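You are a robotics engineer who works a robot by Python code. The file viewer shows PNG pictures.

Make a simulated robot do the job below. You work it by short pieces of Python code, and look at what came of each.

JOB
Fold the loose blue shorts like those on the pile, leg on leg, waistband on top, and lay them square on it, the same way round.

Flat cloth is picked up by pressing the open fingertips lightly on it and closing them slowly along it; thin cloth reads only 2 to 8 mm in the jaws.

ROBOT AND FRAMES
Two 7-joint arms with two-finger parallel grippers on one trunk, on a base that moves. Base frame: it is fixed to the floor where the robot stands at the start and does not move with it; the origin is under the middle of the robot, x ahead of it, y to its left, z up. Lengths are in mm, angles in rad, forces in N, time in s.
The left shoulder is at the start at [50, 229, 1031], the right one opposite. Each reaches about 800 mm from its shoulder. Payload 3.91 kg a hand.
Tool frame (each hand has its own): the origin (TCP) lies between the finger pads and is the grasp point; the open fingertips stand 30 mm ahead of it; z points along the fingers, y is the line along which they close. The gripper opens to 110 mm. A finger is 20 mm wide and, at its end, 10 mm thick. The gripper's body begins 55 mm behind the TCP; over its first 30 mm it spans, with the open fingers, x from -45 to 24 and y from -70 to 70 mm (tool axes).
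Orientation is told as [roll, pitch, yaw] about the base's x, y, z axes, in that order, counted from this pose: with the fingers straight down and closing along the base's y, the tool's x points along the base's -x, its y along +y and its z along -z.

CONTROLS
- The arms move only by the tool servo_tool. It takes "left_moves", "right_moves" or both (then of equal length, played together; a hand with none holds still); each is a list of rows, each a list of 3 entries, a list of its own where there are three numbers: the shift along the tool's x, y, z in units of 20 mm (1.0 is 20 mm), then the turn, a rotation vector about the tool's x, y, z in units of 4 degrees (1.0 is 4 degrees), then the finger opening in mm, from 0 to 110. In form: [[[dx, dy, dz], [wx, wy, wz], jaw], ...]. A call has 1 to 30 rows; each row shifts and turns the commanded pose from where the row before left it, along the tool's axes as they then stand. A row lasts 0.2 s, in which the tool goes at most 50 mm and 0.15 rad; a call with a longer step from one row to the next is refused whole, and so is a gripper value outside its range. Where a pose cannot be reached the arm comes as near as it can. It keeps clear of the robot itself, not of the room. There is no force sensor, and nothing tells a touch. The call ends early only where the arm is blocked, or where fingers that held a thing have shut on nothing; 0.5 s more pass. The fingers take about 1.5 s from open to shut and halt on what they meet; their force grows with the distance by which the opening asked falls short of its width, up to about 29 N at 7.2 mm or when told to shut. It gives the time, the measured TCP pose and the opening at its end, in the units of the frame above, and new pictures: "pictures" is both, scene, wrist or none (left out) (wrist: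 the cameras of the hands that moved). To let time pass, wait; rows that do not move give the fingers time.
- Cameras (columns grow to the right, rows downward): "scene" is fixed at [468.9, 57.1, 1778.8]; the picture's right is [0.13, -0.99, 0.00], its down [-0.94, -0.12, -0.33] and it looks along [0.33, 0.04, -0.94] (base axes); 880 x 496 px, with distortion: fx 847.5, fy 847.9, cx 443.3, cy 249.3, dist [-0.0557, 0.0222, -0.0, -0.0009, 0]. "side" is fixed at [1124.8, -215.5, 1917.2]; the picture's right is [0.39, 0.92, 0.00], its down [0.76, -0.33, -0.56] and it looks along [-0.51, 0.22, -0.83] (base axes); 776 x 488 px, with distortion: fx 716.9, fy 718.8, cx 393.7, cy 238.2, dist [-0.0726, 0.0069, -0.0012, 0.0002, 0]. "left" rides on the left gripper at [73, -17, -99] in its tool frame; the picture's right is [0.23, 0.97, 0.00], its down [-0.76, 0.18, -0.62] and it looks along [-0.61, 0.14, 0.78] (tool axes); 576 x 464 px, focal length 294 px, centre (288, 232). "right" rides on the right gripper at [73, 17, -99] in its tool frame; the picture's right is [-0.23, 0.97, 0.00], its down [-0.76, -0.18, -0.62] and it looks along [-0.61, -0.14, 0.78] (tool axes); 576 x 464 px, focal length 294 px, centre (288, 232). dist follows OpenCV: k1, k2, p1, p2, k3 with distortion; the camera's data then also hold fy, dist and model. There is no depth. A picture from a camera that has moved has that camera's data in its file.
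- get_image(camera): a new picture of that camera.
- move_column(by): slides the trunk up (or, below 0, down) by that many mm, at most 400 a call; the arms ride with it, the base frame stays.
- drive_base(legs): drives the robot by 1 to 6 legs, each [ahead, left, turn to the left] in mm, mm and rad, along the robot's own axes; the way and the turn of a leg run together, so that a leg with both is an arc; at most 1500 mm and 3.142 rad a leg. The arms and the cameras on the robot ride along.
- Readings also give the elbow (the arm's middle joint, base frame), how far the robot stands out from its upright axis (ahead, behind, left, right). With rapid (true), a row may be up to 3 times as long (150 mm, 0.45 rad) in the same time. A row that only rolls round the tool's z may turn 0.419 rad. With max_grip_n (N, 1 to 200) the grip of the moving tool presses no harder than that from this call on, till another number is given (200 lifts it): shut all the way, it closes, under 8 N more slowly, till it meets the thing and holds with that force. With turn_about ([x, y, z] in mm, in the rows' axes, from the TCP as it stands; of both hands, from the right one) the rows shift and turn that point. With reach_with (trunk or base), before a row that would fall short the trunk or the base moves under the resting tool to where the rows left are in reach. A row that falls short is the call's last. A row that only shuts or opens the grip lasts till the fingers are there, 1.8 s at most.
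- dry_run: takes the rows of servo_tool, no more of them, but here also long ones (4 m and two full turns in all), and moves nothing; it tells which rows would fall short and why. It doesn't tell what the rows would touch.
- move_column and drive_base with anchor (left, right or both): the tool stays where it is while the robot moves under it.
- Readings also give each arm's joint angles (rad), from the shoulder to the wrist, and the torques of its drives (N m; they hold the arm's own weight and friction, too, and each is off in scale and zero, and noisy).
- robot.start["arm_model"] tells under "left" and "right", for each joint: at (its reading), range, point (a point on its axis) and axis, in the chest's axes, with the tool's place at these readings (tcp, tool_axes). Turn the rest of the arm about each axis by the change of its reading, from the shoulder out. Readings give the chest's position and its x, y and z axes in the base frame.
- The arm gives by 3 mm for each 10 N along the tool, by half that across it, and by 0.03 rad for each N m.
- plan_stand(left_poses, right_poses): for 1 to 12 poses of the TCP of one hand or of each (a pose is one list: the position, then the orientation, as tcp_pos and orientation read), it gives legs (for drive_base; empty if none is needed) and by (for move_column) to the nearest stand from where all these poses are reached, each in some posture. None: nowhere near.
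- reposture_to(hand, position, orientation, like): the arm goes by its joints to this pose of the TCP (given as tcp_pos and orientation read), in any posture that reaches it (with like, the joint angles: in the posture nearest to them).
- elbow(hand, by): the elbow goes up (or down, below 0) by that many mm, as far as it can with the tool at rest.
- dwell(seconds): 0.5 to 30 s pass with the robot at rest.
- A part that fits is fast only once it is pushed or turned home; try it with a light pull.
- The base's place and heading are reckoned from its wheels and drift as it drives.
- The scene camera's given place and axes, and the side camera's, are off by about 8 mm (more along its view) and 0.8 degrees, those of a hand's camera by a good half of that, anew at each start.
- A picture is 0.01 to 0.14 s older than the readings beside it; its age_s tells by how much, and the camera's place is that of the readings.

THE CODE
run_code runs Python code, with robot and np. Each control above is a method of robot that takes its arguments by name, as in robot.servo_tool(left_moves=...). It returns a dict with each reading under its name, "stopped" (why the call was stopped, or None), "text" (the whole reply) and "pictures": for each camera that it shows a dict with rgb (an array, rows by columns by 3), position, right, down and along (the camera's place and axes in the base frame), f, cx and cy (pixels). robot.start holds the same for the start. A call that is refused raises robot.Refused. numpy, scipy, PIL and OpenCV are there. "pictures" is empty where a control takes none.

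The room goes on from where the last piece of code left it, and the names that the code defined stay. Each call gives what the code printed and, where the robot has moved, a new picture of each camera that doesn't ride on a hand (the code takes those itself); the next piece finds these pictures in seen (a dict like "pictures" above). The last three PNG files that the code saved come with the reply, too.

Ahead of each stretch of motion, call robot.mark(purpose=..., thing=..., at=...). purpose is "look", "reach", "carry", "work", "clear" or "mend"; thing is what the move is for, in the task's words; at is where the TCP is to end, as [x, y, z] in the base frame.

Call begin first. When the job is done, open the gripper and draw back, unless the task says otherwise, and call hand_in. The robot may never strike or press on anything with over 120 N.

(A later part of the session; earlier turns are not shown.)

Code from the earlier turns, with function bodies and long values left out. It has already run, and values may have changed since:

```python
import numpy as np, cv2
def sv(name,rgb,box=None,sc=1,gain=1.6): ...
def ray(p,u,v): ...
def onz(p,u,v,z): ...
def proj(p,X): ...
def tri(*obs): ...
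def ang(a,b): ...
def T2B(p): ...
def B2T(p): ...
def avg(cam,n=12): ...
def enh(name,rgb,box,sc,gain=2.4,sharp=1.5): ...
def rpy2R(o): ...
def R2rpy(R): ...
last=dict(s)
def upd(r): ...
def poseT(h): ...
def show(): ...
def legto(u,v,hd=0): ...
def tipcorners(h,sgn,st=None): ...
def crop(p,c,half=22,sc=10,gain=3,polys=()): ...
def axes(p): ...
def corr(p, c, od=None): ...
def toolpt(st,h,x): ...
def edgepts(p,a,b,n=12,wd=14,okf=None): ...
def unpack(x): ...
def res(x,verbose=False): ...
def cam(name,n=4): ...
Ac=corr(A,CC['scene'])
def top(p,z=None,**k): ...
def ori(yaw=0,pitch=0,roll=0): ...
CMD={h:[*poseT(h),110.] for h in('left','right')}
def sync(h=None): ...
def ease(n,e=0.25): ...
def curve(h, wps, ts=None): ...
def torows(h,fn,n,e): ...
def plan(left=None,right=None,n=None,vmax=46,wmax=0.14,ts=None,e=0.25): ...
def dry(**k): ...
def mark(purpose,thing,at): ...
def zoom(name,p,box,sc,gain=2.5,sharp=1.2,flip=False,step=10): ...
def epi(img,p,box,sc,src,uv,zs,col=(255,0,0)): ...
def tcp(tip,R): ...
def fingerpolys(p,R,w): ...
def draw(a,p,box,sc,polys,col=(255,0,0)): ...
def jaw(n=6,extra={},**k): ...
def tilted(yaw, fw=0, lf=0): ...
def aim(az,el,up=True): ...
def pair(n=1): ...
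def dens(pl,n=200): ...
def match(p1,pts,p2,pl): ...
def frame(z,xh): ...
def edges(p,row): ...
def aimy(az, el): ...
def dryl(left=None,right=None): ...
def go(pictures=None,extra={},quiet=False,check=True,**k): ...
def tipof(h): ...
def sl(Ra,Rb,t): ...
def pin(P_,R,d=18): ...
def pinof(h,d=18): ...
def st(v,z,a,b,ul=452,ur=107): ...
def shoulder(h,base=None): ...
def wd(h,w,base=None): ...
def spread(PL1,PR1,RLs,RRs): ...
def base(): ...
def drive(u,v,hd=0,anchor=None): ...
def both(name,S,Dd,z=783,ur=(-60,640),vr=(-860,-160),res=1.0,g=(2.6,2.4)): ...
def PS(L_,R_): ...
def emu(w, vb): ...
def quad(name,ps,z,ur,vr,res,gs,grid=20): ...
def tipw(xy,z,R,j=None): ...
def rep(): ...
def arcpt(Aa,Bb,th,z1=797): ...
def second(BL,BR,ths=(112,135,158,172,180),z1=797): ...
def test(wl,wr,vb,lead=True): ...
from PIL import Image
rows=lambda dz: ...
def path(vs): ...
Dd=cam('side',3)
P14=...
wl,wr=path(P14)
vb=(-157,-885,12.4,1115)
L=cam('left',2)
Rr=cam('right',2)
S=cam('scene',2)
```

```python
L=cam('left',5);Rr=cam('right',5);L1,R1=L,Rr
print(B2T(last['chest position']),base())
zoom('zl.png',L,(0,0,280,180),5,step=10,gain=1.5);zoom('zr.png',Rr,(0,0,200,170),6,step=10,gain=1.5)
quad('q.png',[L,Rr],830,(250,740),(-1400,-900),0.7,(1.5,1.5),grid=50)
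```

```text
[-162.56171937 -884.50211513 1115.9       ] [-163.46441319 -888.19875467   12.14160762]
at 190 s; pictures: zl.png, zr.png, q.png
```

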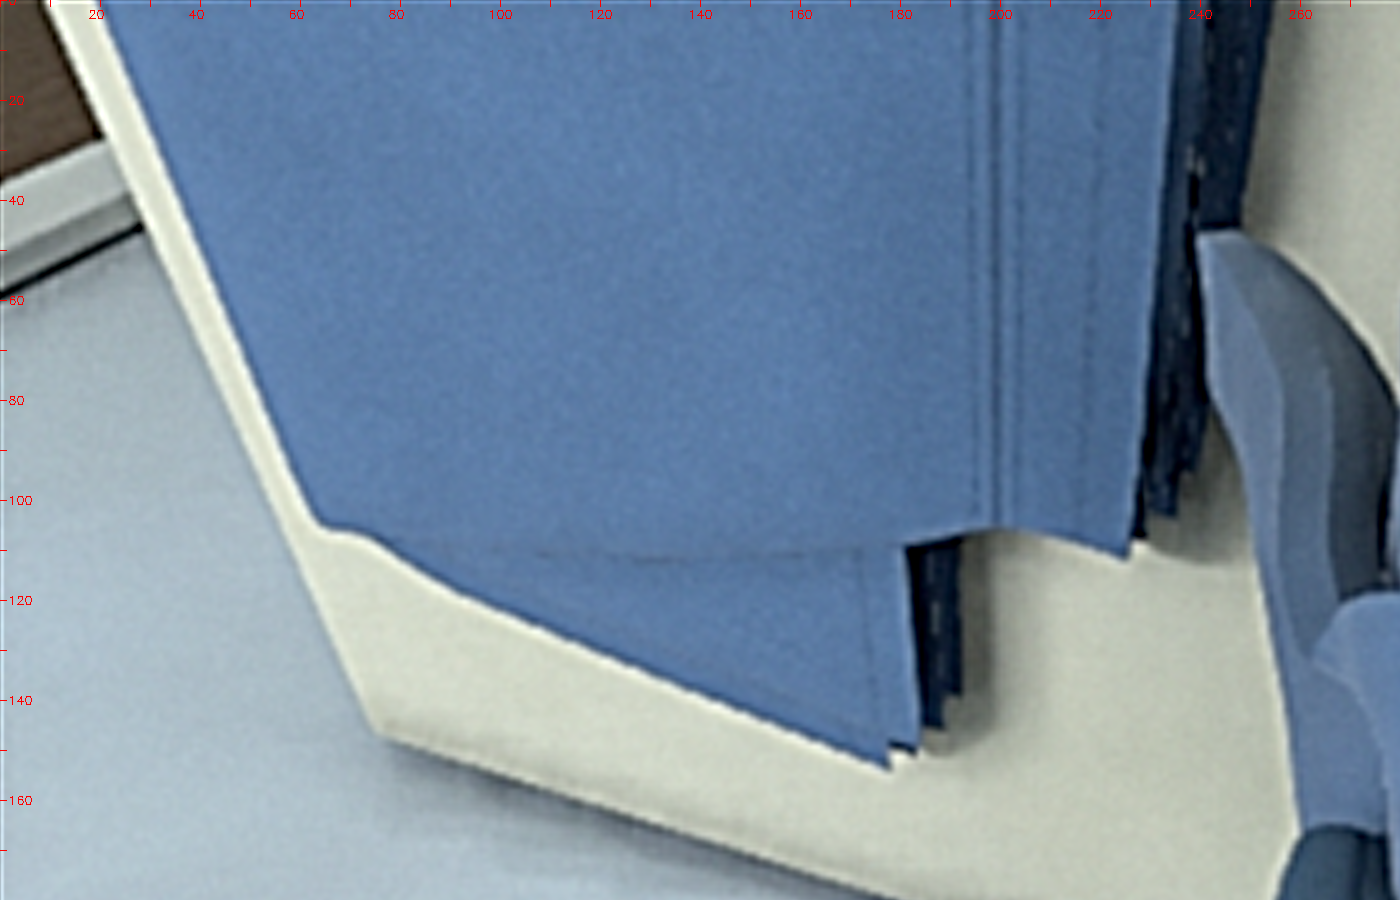

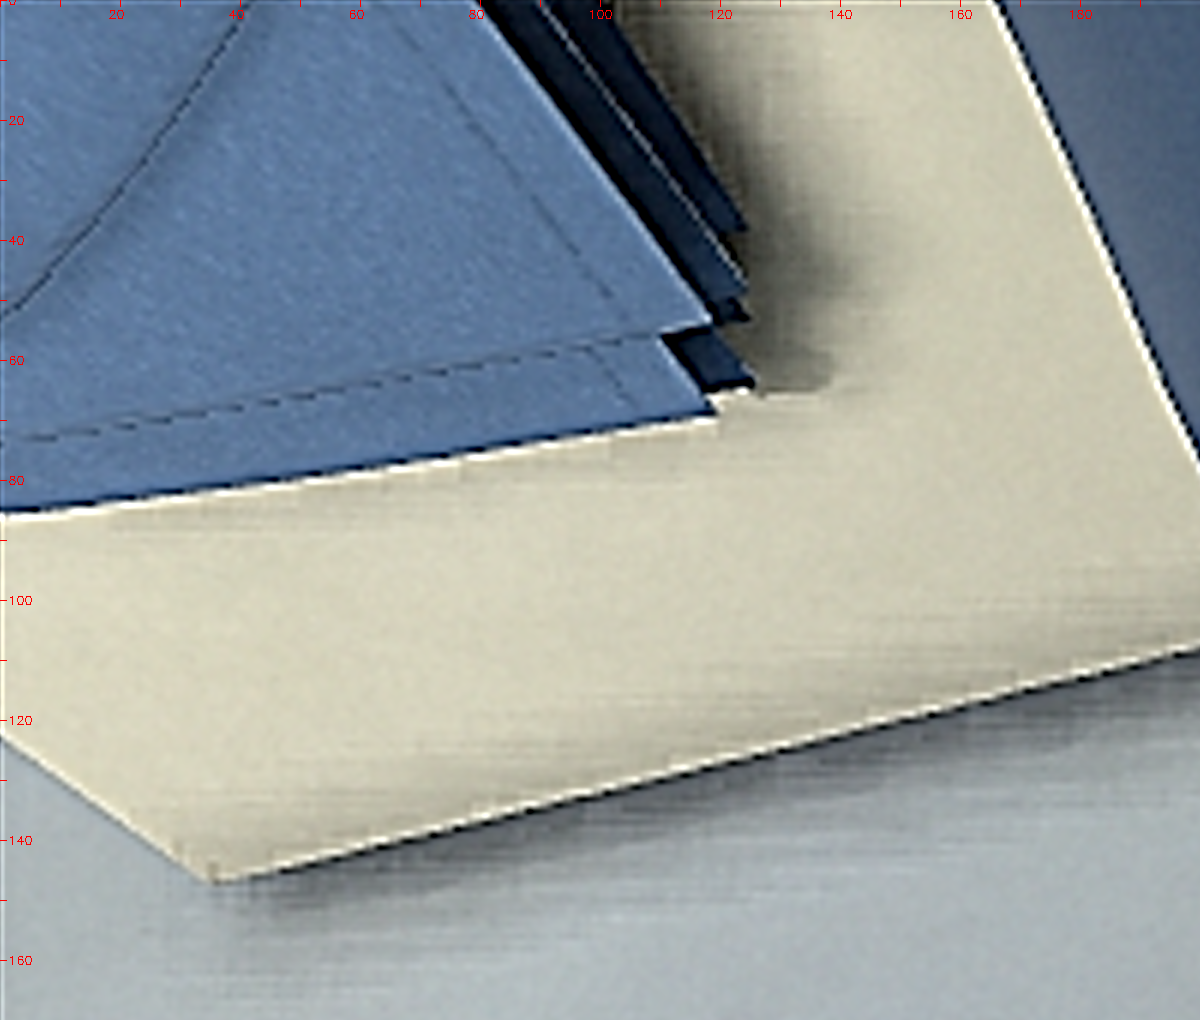

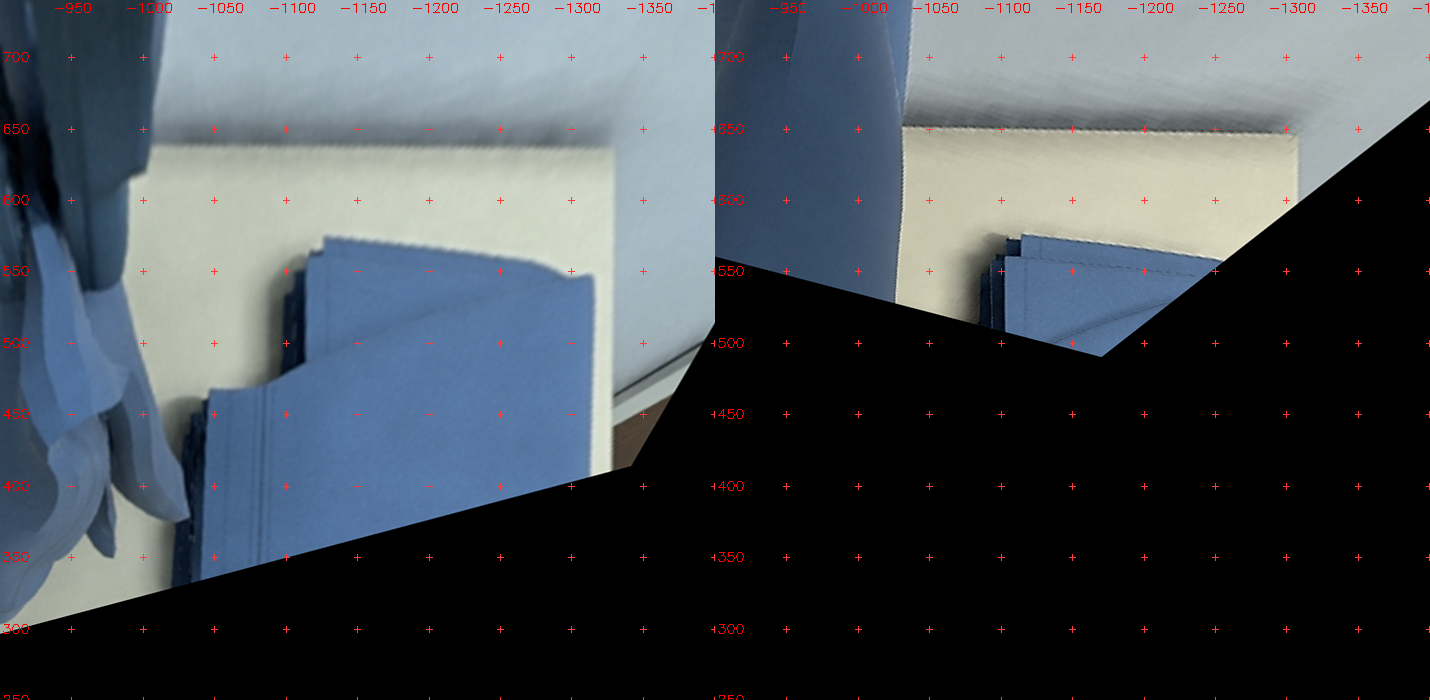

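```python
S2=cam('scene',3);D2=cam('side',3)
a,e=tri((S2,61,413),(D2,565,48));b,e2=tri((S2,719,294.5),(D2,330,193));print(B2T(a),e,B2T(b),e2,B2T(b)-B2T(a))
for nm,o in [('hem corner top-lower leg',[(L1,178,154),(R1,119.5,69.5)]),('table corner',[(L1,75.5,147),(R1,35,147)])]:
    X,e=tri(*o);print(nm,B2T(X).round(0),e)
print('table corner on z',B2T(onz(L1,75.5,147,783.5)),B2T(onz(R1,35,147,783.5)))
for z in(820,830,840):
    print(z,'waist far L',B2T(onz(L1,226,112,z)).round(0),'scene',B2T(onz(Ac,824,75,z)).round(0),'near scene',B2T(onz(Ac,868.8,208.8,z)).round(0),'hem R',B2T(onz(R1,119,54,z-5)).round(0),'scene',B2T(onz(Ac,847.5,7,z-5)).round(0))
zoom('zs.png',S2,(640,220,800,380),5);zoom('zd.png',D2,(280,150,400,260),6);
```

```text
[ 105.14713954 -208.45544008 1256.1       ] [0.3, 0.3] [ 105.7603336  -617.24658968 1275.5       ] [5.4, 5.4] [   0.61319406 -408.7911496    19.4       ]
hem corner top-lower leg [  586. -1129.   815.] [4.9, 4.9]
table corner [  682. -1369.   785.] [6.6, 6.6]
table corner on z [  690.03706087 -1380.51082887   783.5       ] [  679.09907764 -1360.7182694    783.5       ]
820 waist far L [  475. -1049.   820.] scene [  477. -1029.   820.] near scene [  284. -1021.   820.] hem R [  569. -1111.   815.] scene [  577. -1102.   815.]
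830 waist far L [  468. -1046.   830.] scene [  472. -1023.   830.] near scene [  281. -1014.   830.] hem R [  564. -1106.   825.] scene [  571. -1095.   825.]
840 waist far L [  461. -1042.   840.] scene [  467. -1016.   840.] near scene [  278. -1008.   840.] hem R [  559. -1100.   835.] scene [  565. -1088.   835.]
at 190 s; pictures: zs.png, zd.png
```

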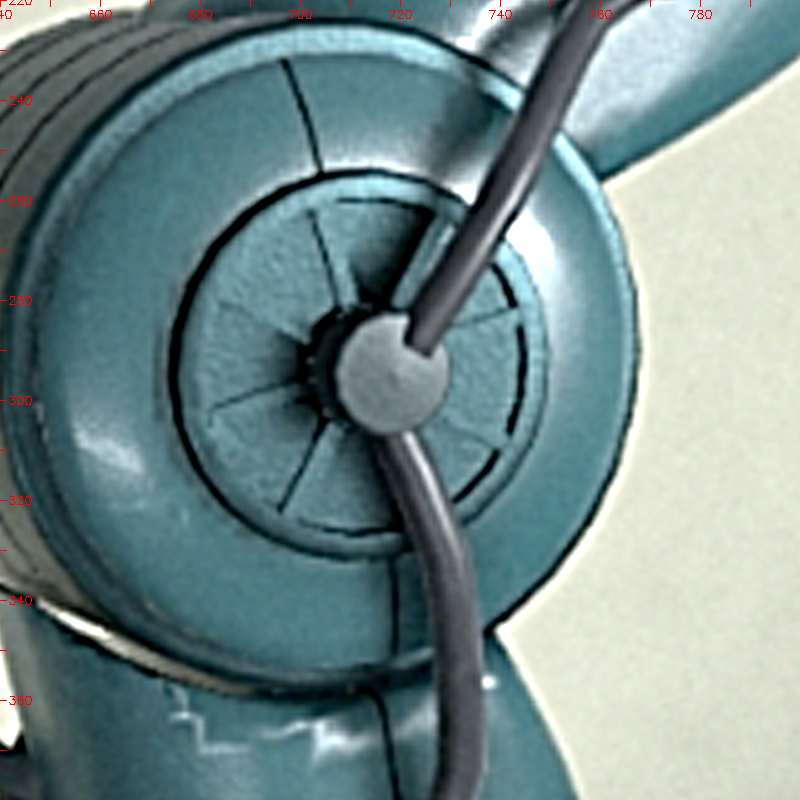

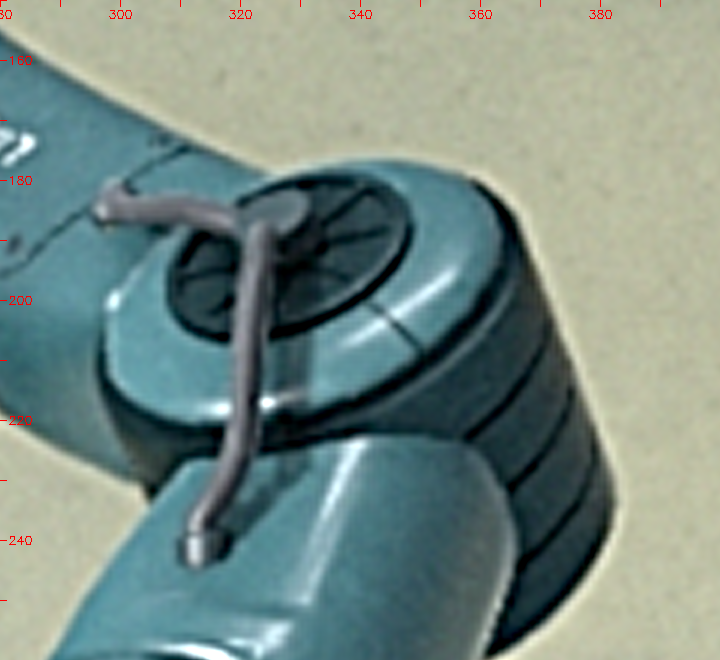

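```python
b,e2=tri((S2,718.5,294.8),(D2,325.5,184.5));print(B2T(b),e2)
a=onz(S2,60,412.5,b[2]);print(B2T(a),B2T(b)-B2T(a),proj(D2,a))
zoom('zd.png',Dd,(520,0,640,110),6);
```

```text
[ 101.47035052 -615.53894652 1285.        ] [2.3, 2.3]
[  98.93639586 -219.52786928 1285.        ] [   2.53395466 -396.01107725    0.        ] [[560.35267691  32.32405484]]
at 190 s; pictures: zd.png
```

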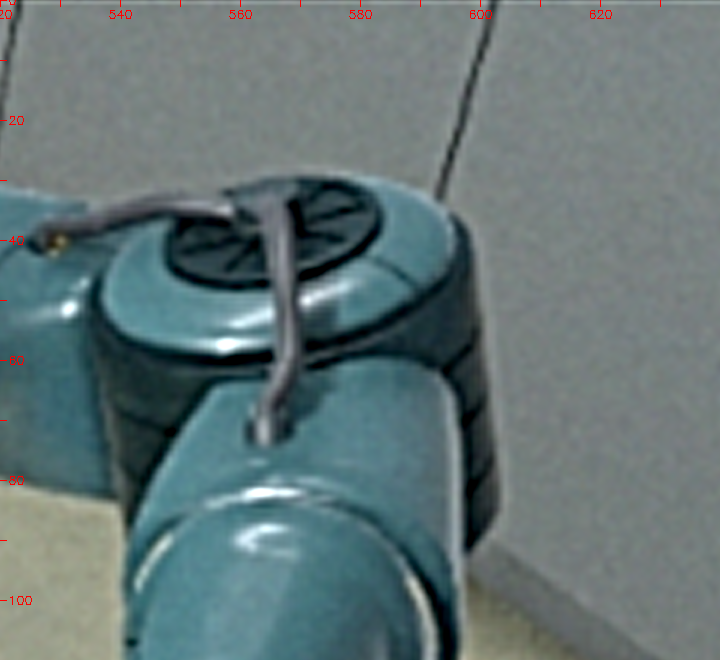

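```python
CMD['left'][2]=0.;CMD['right'][2]=0.
wl=[tipw((317,-965),987,tilted(0,14,-8))];wr=[tipw((518,-965),987,tilted(0,27,24))]
go(left=wl,right=wr,n=9)
L=cam('left',3);Rr=cam('right',3);S=cam('scene',3)
Image.fromarray(np.hstack([zoom(None,L,(0,0,576,464),1.3,step=50,gain=1.7),zoom(None,Rr,(0,0,576,464),1.3,step=50,gain=1.7)])).save('h.png')
zoom('zs.png',S,(560,0,880,300),3,step=20);
quad('q.png',[L,Rr],830,(250,740),(-1400,-900),0.7,(1.5,1.5),grid=50)
```

```text
rows 9
left [ 309.6 -961.3 1015.5] rpyT [-0.15 -0.24  0.02] w 7.6 q [ 1.84 -0.18 -1.63  1.25 -1.46  1.34 -1.92] elb [ 137. -662. 1197.]
right [ 504.8 -977.3 1011.4] rpyT [ 0.45 -0.46 -0.11] w 5.0 q [ 1.76  0.8  -1.7   1.41  1.64 -0.96  0.83] elb [  199. -1255.  1156.]
t 191.7 base [-163.5 -888.5] 0.212 chest z 1116.0 stopped None
left err [-0.1 -0.5 -0.3] tq [14.37, 2.24, 5.67, -1.69, -0.1, -0.17, -0.06]
right err [ 0.  -0.5  0.2] tq [12.58, -0.82, 7.2, 0.45, -0.33, 0.84, -0.07]
at 193 s; pictures: scene, side, h.png, zs.png, q.png
```

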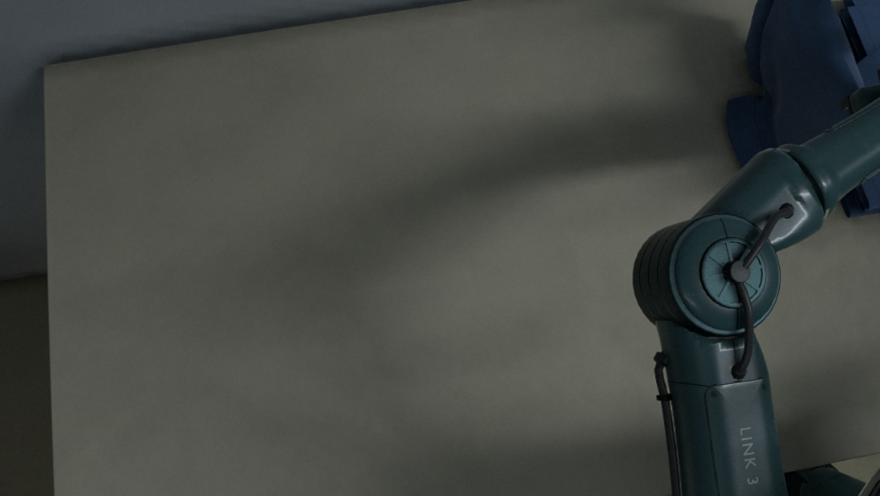

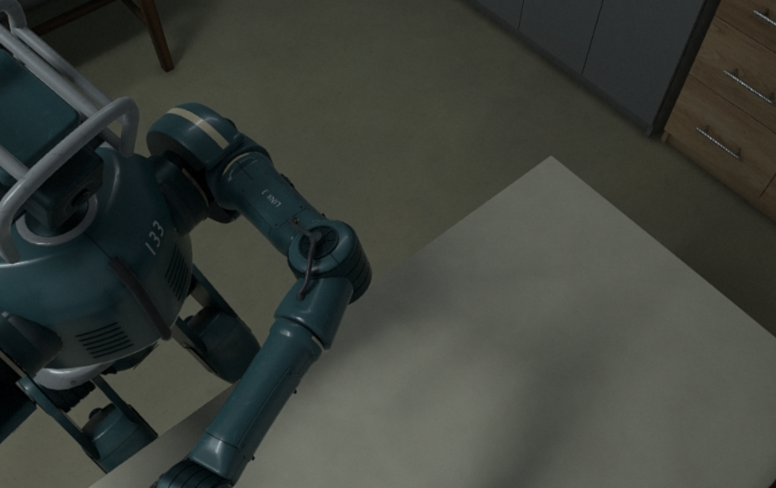

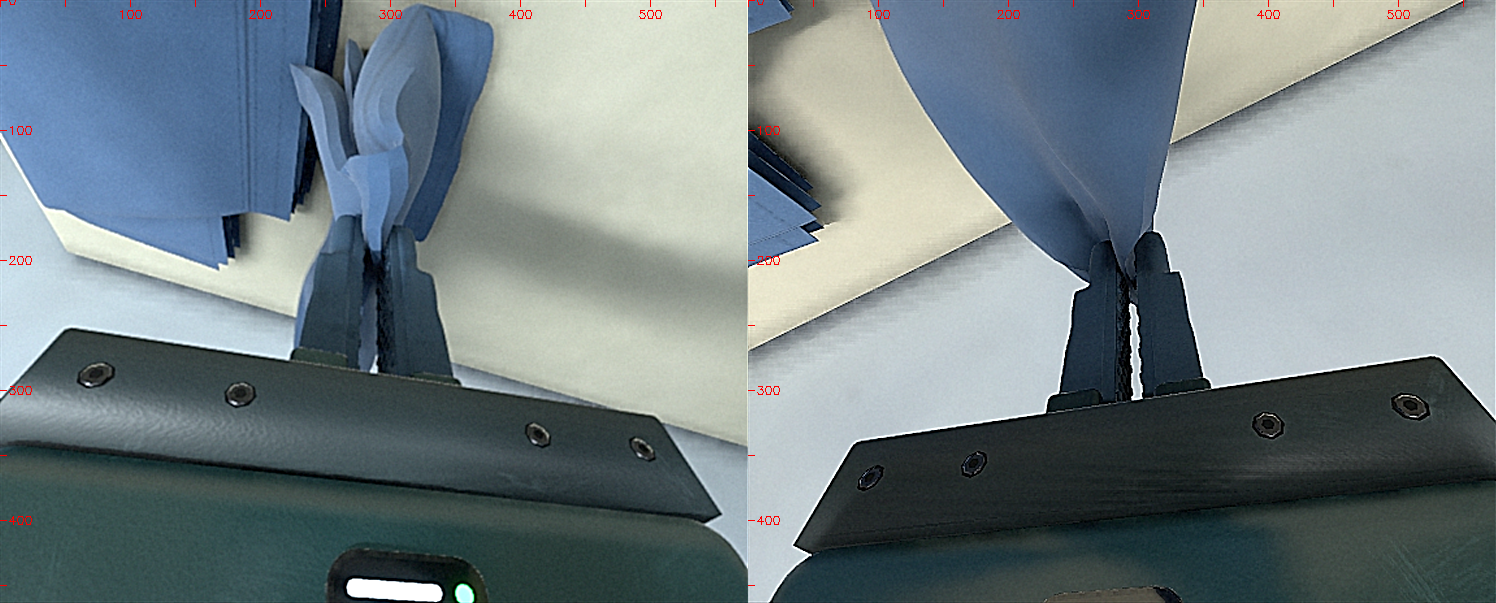

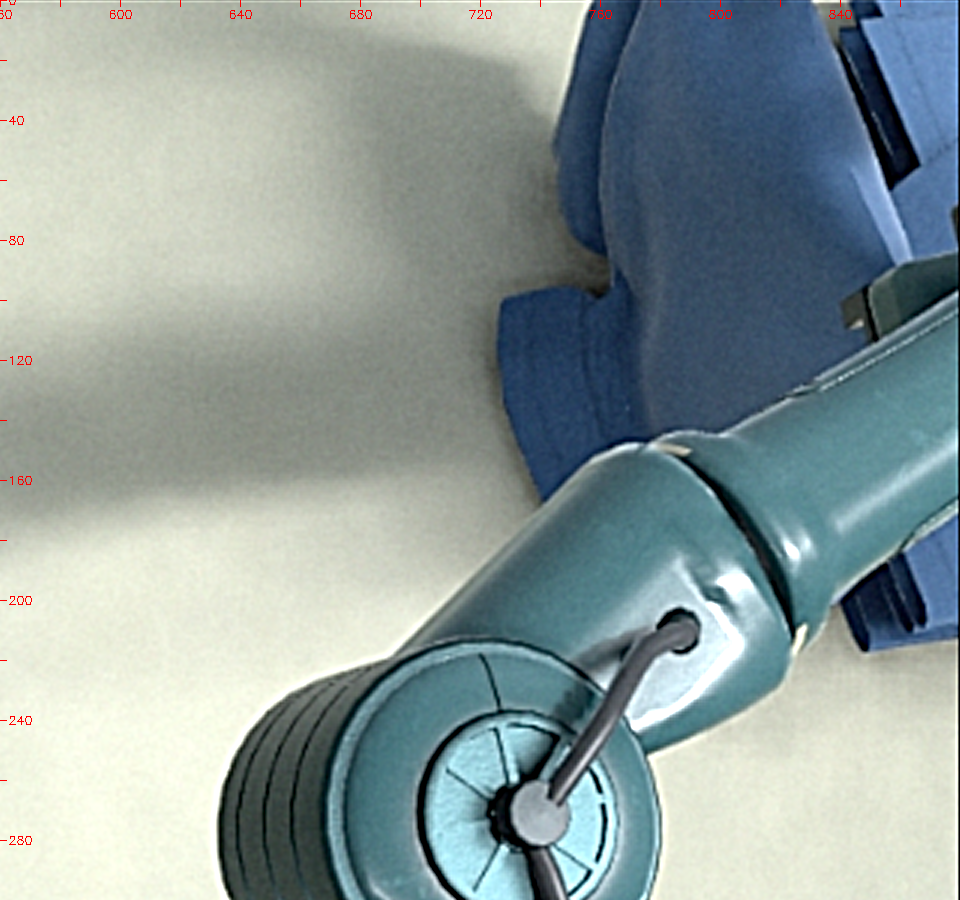

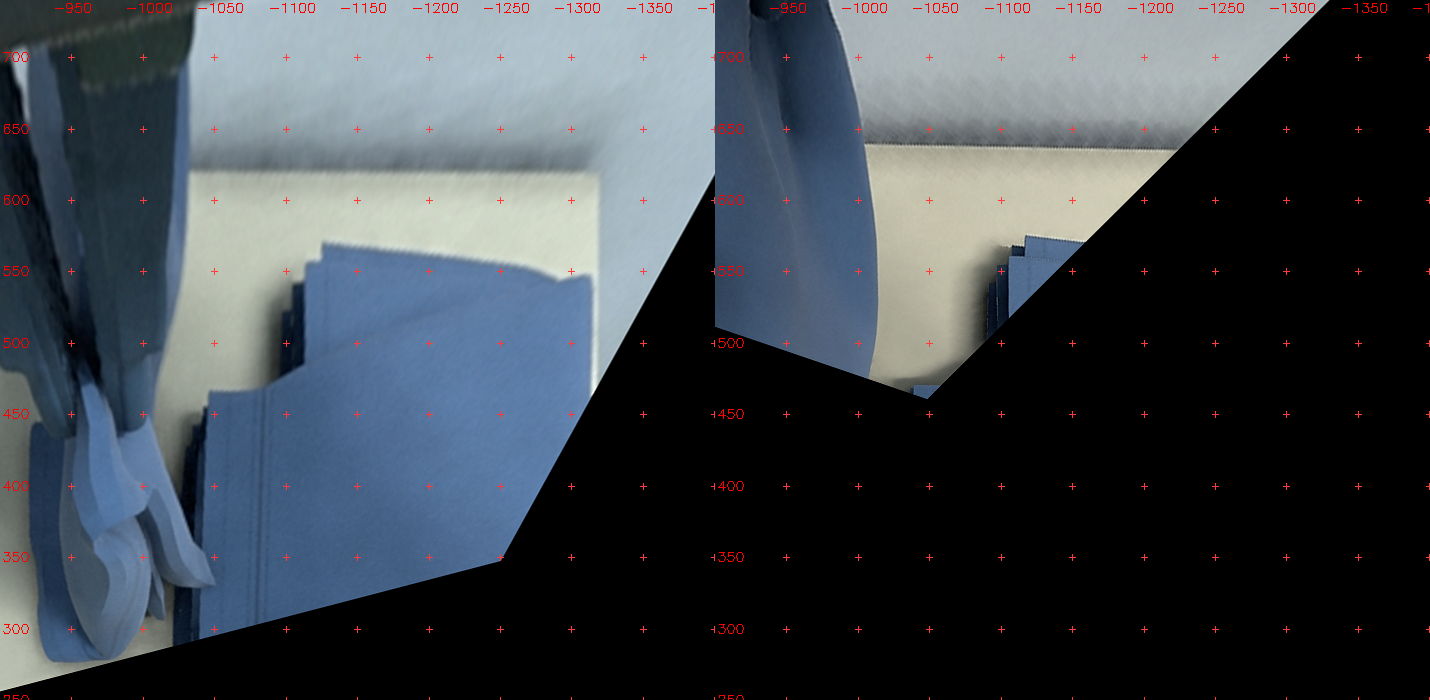

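```python
w0l=[(CMD['left'][0],CMD['left'][1])];w0r=[(CMD['right'][0],CMD['right'][1])]
for vb in [(-168,-1140,7.5,1116),(-168,-1150,7.5,1116)]:
    print(wd('right',w0r,vb));dryl(left=emu(w0l,vb),right=emu(w0r,vb))
r=drive(-163,-1127,7.5,anchor='both');CMD['left'][2]=0.;CMD['right'][2]=0.
print(tipof('left'),tipof('right'))
L=cam('left',3);Rr=cam('right',3);S=cam('scene',3)
Image.fromarray(np.hstack([zoom(None,L,(0,0,576,464),1.3,step=50,gain=1.7),zoom(None,Rr,(0,0,576,464),1.3,step=50,gain=1.7)])).save('h.png')
zoom('zs.png',S,(560,0,880,300),3,step=20);
quad('q.png',[L,Rr],830,(250,740),(-1400,-900),0.7,(1.5,1.5),grid=50)
```

```text
[598]
every row is in reach
[603]
every row is in reach
left [ 309.9 -961.7 1015.7] rpyT [-0.14 -0.25  0.02] w 7.6 q [ 1.86  0.52 -1.67  1.74 -1.47  1.33 -2.06] elb [ 101. -682. 1192.]
right [ 504.4 -976.4 1010.9] rpyT [ 0.45 -0.45 -0.1 ] w 5.0 q [ 1.72  0.12 -1.7   0.92  1.61 -0.96  0.98] elb [  228. -1282.  1160.]
t 201.2 base [ -161.7 -1087. ] 0.148 chest z 1115.7 stopped stopped in leg 1: the robot was blocked (the scanner: something stands in the base's way); the commanded pose is now the measured one
time: 201.2
left_tcp_pos: [936.8, -364.3, 1015.7]
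left_orientation: [-0.145, -0.248, 0.311]
left_width: 7.6
left_joint angles: [1.855, 0.522, -1.669, 1.742, -1.473, 1.332, -2.059]
left_joint torques: [14.5, 0.48, 5.93, -1.62, -0.04, -0.21, -0.01]
left_elbow: [656.0, -157.0, 1191.9]
right_tcp_pos: [1127.3, -322.3, 1010.9]
right_orientation: [0.454, -0.454, 0.192]
right_width: 5.0
right_joint angles: [1.721, 0.119, -1.7, 0.92, 1.613, -0.958, 0.977]
right_joint torques: [15.56, 0.53, 5.59, -0.35, -0.34, 0.81, -0.03]
right_elbow: [951.1, -694.9, 1160.0]
trunk travel left (down, up): [-336.0, 167.0]
robot x, y, heading: [521.2, -620.1, 0.44]
stands out: [700.0, 300.0, 430.0, 320.0]
chest position: [523.6, -623.9, 1115.7]
chest axes: [[0.9052, 0.4249, -0.0002], [-0.4249, 0.9052, 0.0], [0.0002, 0.0001, 1.0]]
stopped in leg 1: the robot was blocked (the scanner: something stands in the base's way); the commanded pose is now the measured one
[ 317.28135685 -965.92005456  986.92303217] [ 517.51891283 -964.44831349  986.67014707]
at 201 s; pictures: scene, side, h.png, zs.png, q.png
```

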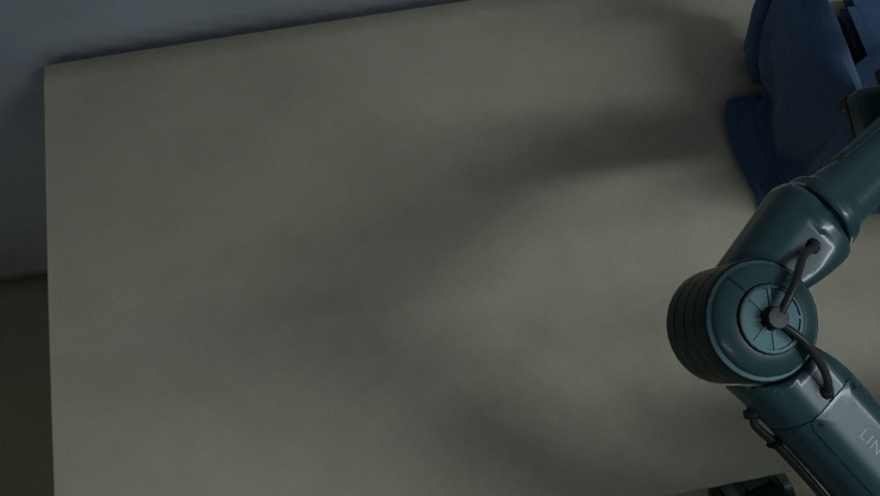

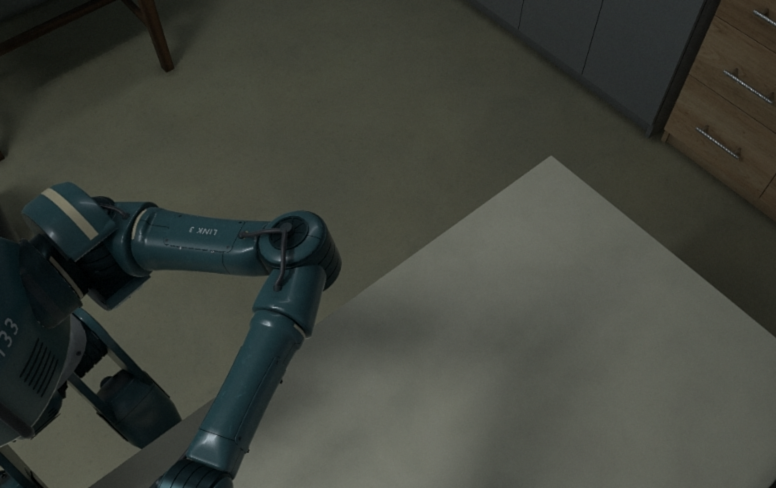

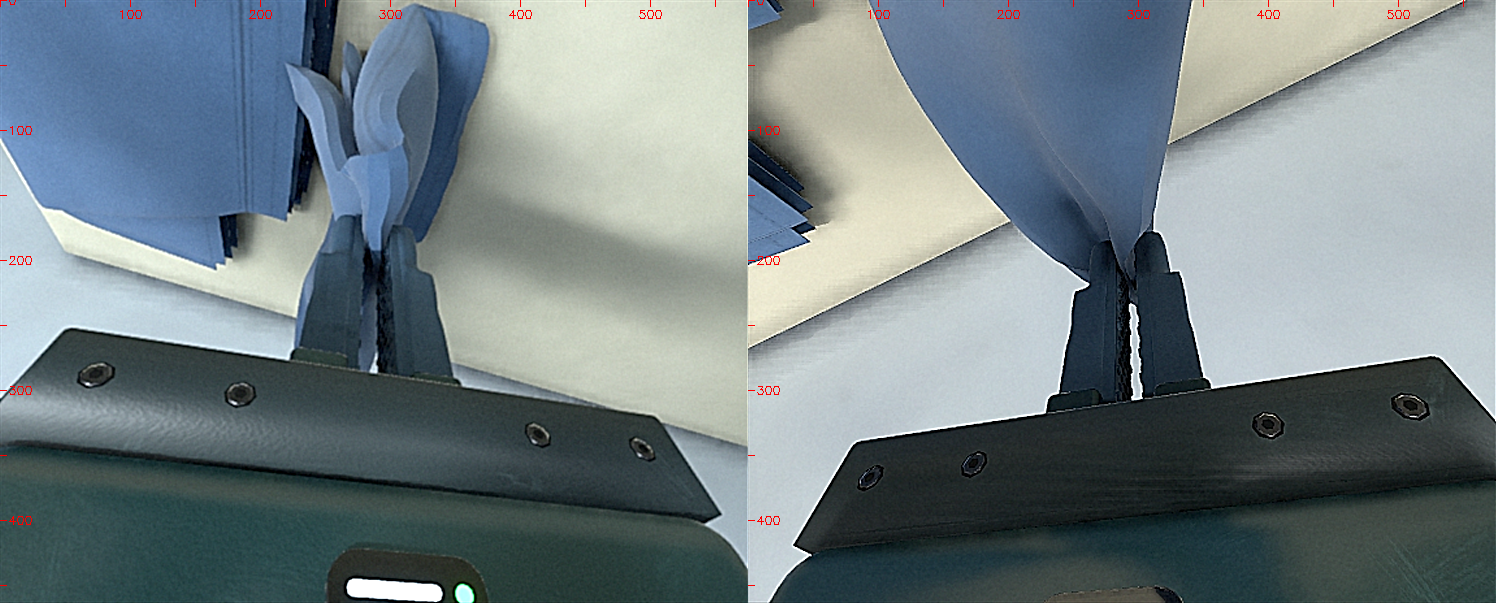

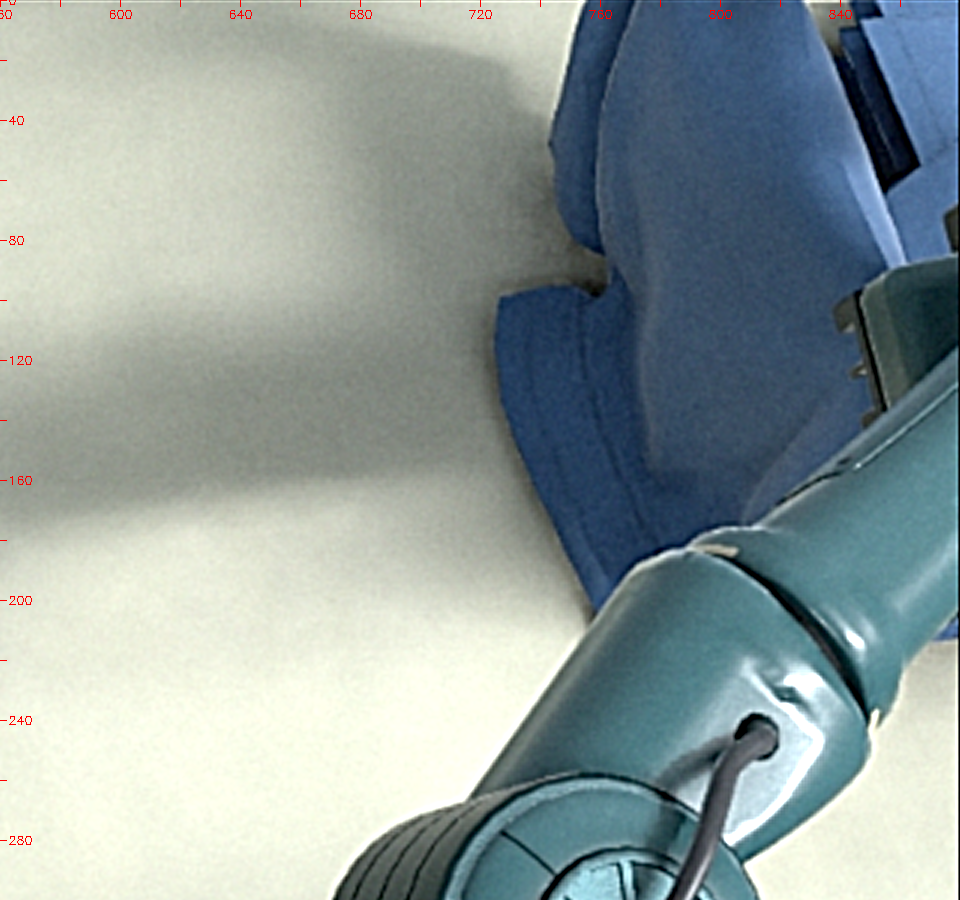

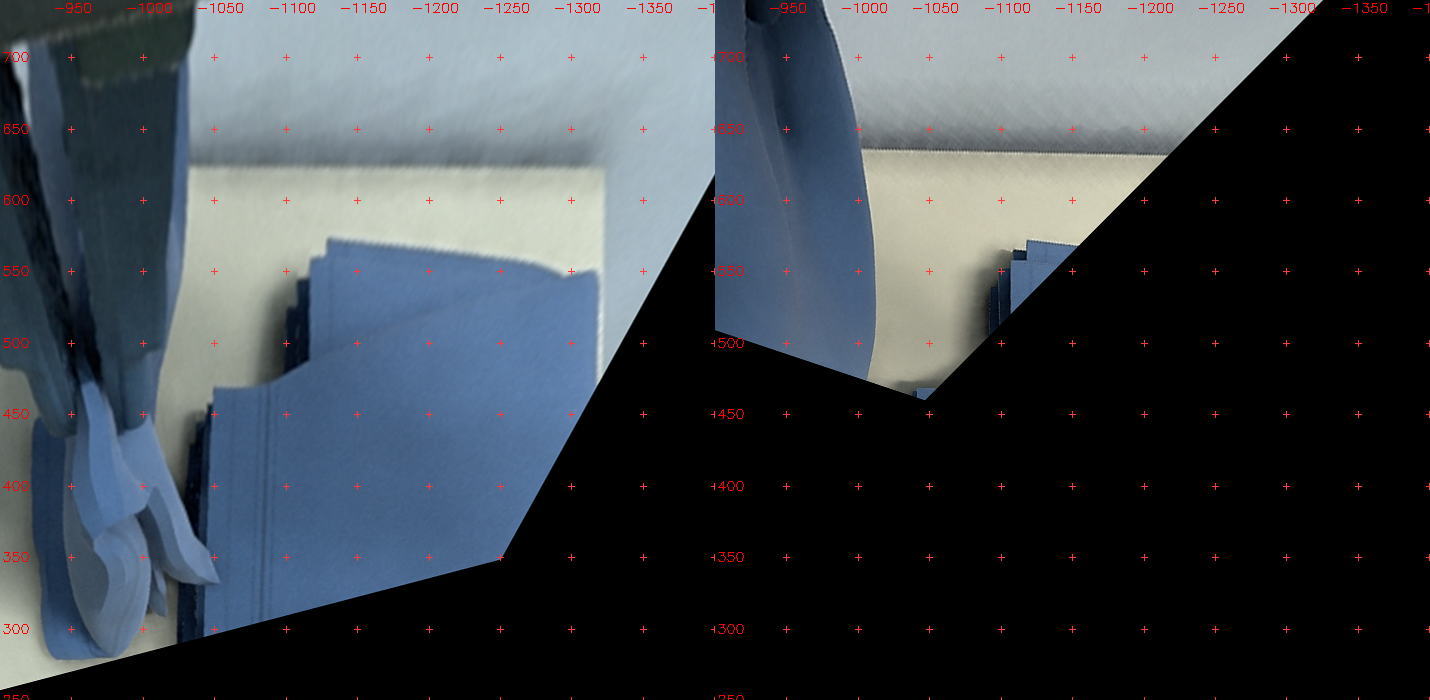

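```python
def path2(vs,ul=315,ur=516):
    wl=[tipw((ul,v),z,tilted(0,*a)) for v,z,a,b in vs];wr=[tipw((ur,v+3),z,tilted(0,*b)) for v,z,a,b in vs];return wl,wr
for fw,lf in[(10,-14),(10,-18),(10,-22),(10,-26),(16,-22),(5,-22)]:
    P=[(-1085,987,(13,-8),(24,18)),(-1185,930,(12,-10),(20,14)),(-1240,885,(fw,lf*.8),(18,12)),(-1288,850,(fw,lf),(16,10)),(-1300,850,(fw,lf),(16,10))]
    wl,wr=path2(P);print(fw,lf,wd('left',wl),wd('right',wr));dryl(left=wl,right=wr)
print(robot.start['arm_model']['left'])
```

```text
10 -14 [466, 510, 546, 573, 581] [534, 525, 528, 538, 538]
left hand would fall short: row 4, 5 (row 4: joint 2 at its end (1 is at the shoulder); short by 10.0 mm and 0.0 rad; no clear posture reaches the last pose from here; it does with the base 0.0 mm ahead and -100.0 to the left; it does with the tool turned by [-0.244, -0.087, -0.052] rad about the base axes; with reach_with the robot looks for a place from which the rows are in reach)
10 -18 [466, 510, 539, 564, 572] [534, 525, 528, 538, 538]
left hand would fall short: row 5 (row 5: joint 2 at its end (1 is at the shoulder); short by 5.0 mm and 0.0 rad; no clear posture reaches the last pose from here; it does with the base 100.0 mm ahead and 0.0 to the left; it does with the tool turned by [-0.244, -0.087, -0.052] rad about the base axes; with reach_with the robot looks for a place from which the rows are in reach)
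10 -22 [466, 510, 532, 555, 563] [534, 525, 528, 538, 538]
every row is in reach
10 -26 [466, 510, 525, 548, 555] [534, 525, 528, 538, 538]
every row is in reach
16 -22 [466, 510, 515, 540, 548] [534, 525, 528, 538, 538]
every row is in reach
5 -22 [466, 510, 546, 569, 577] [534, 525, 528, 538, 538]
every row is in reach
{'at': [2.75116, 0.71314, -2.20749, 1.60658, 2.38168, -1.8017, 0.70092], 'range': [[-1.15192, 2.96706], [-0.40143, 2.56563], [-2.56563, 2.56563], [0.03491, 2.51327], [-2.86234, 2.86234], [-2.00713, 2.00713], [-3.00197, 3.00197]], 'point': [[50.0, 164.6, 0.0], [50.0, 229.0, 0.0], [76.8, 289.8, 65.0], [154.2, 419.6, 222.0], [231.5, 371.7, 258.8], [382.3, 242.9, 306.7], [382.7, 242.9, 251.7]], 'axis': [[0.0, -1.0, 0.0], [-0.9248, 0.0, 0.3805], [-0.2878, -0.6542, -0.6995], [0.5955, 0.4497, -0.6657], [-0.7392, 0.6311, -0.235], [-0.6483, -0.7614, -0.0054], [-0.0083, 0.0, 1.0]], 'slides': [False, False, False, False, False, False, False], 'tcp': [383.9, 242.9, 116.7], 'tool_axes': [[-1.0, 0.0044, -0.0083], [0.0044, 1.0, 0.0001], [0.0083, 0.0, -1.0]]}
at 201 s; pictures: scene, side
```

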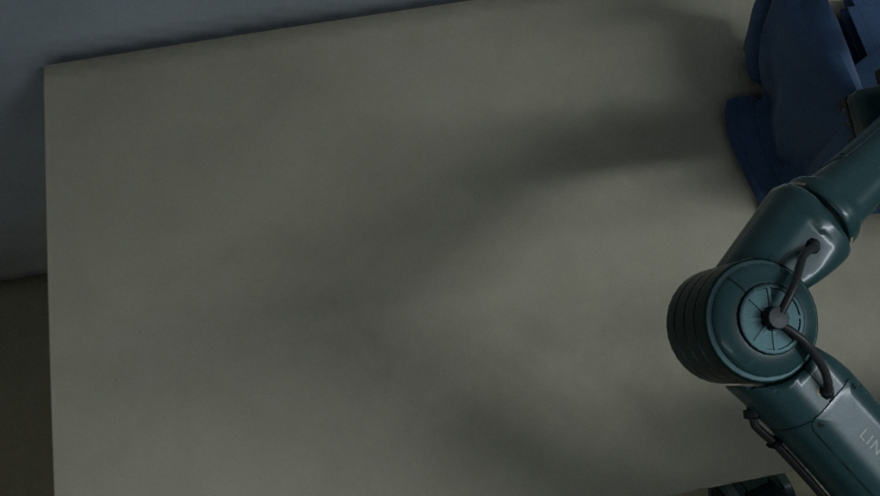

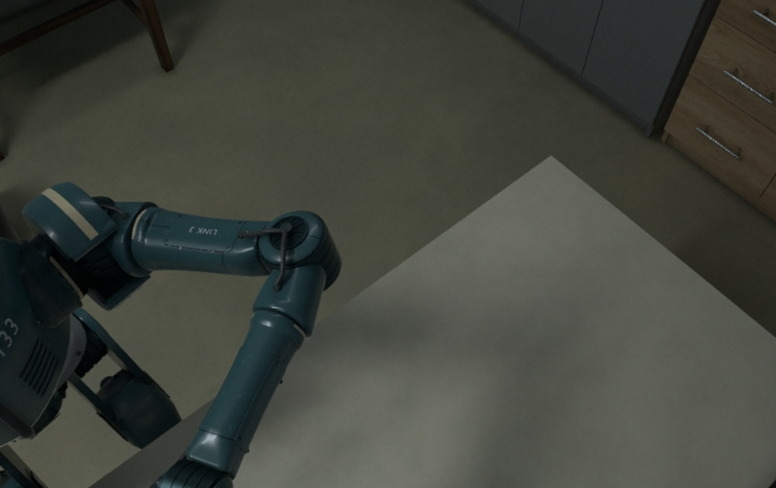

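```python
P=[(-1040,995,(14,-8),(26,21)),(-1095,990,(13,-8),(24,19)),(-1145,965,(12,-9),(22,17))]
wl,wr=path2(P,316,516.5)
go(left=wl,right=wr,n=13)
L=cam('left',3);Rr=cam('right',3);S=cam('scene',3)
Image.fromarray(np.hstack([zoom(None,L,(0,0,576,464),1.3,step=50,gain=1.7),zoom(None,Rr,(0,0,576,464),1.3,step=50,gain=1.7)])).save('h.png')
zoom('zs.png',S,(680,0,880,240),4,step=20);zoom('zl.png',L,(220,0,520,260),4,step=20,gain=1.7);
```

```text
rows 13
left [  309.7 -1140.3   993.4] rpyT [-0.16 -0.21  0.01] w 7.6 q [ 1.8   0.   -1.65  1.41 -1.49  1.32 -1.87] elb [ 157. -833. 1185.]
right [  505.9 -1151.4   991.5] rpyT [ 0.31 -0.38 -0.06] w 5.0 q [ 1.74  0.53 -1.74  1.2   1.66 -1.08  0.83] elb [  213. -1408.  1161.]
t 204.4 base [ -161.7 -1087. ] 0.148 chest z 1115.9 stopped None
left err [-0.1  0.  -0.6] tq [14.46, 1.44, 6.05, -1.45, -0.05, -0.5, 0.06]
right err [ 0.5 -0.8 -0. ] tq [14.47, -1.13, 6.34, 0.08, -0.21, 0.64, -0.08]
at 205 s; pictures: scene, side, h.png, zs.png, zl.png
```

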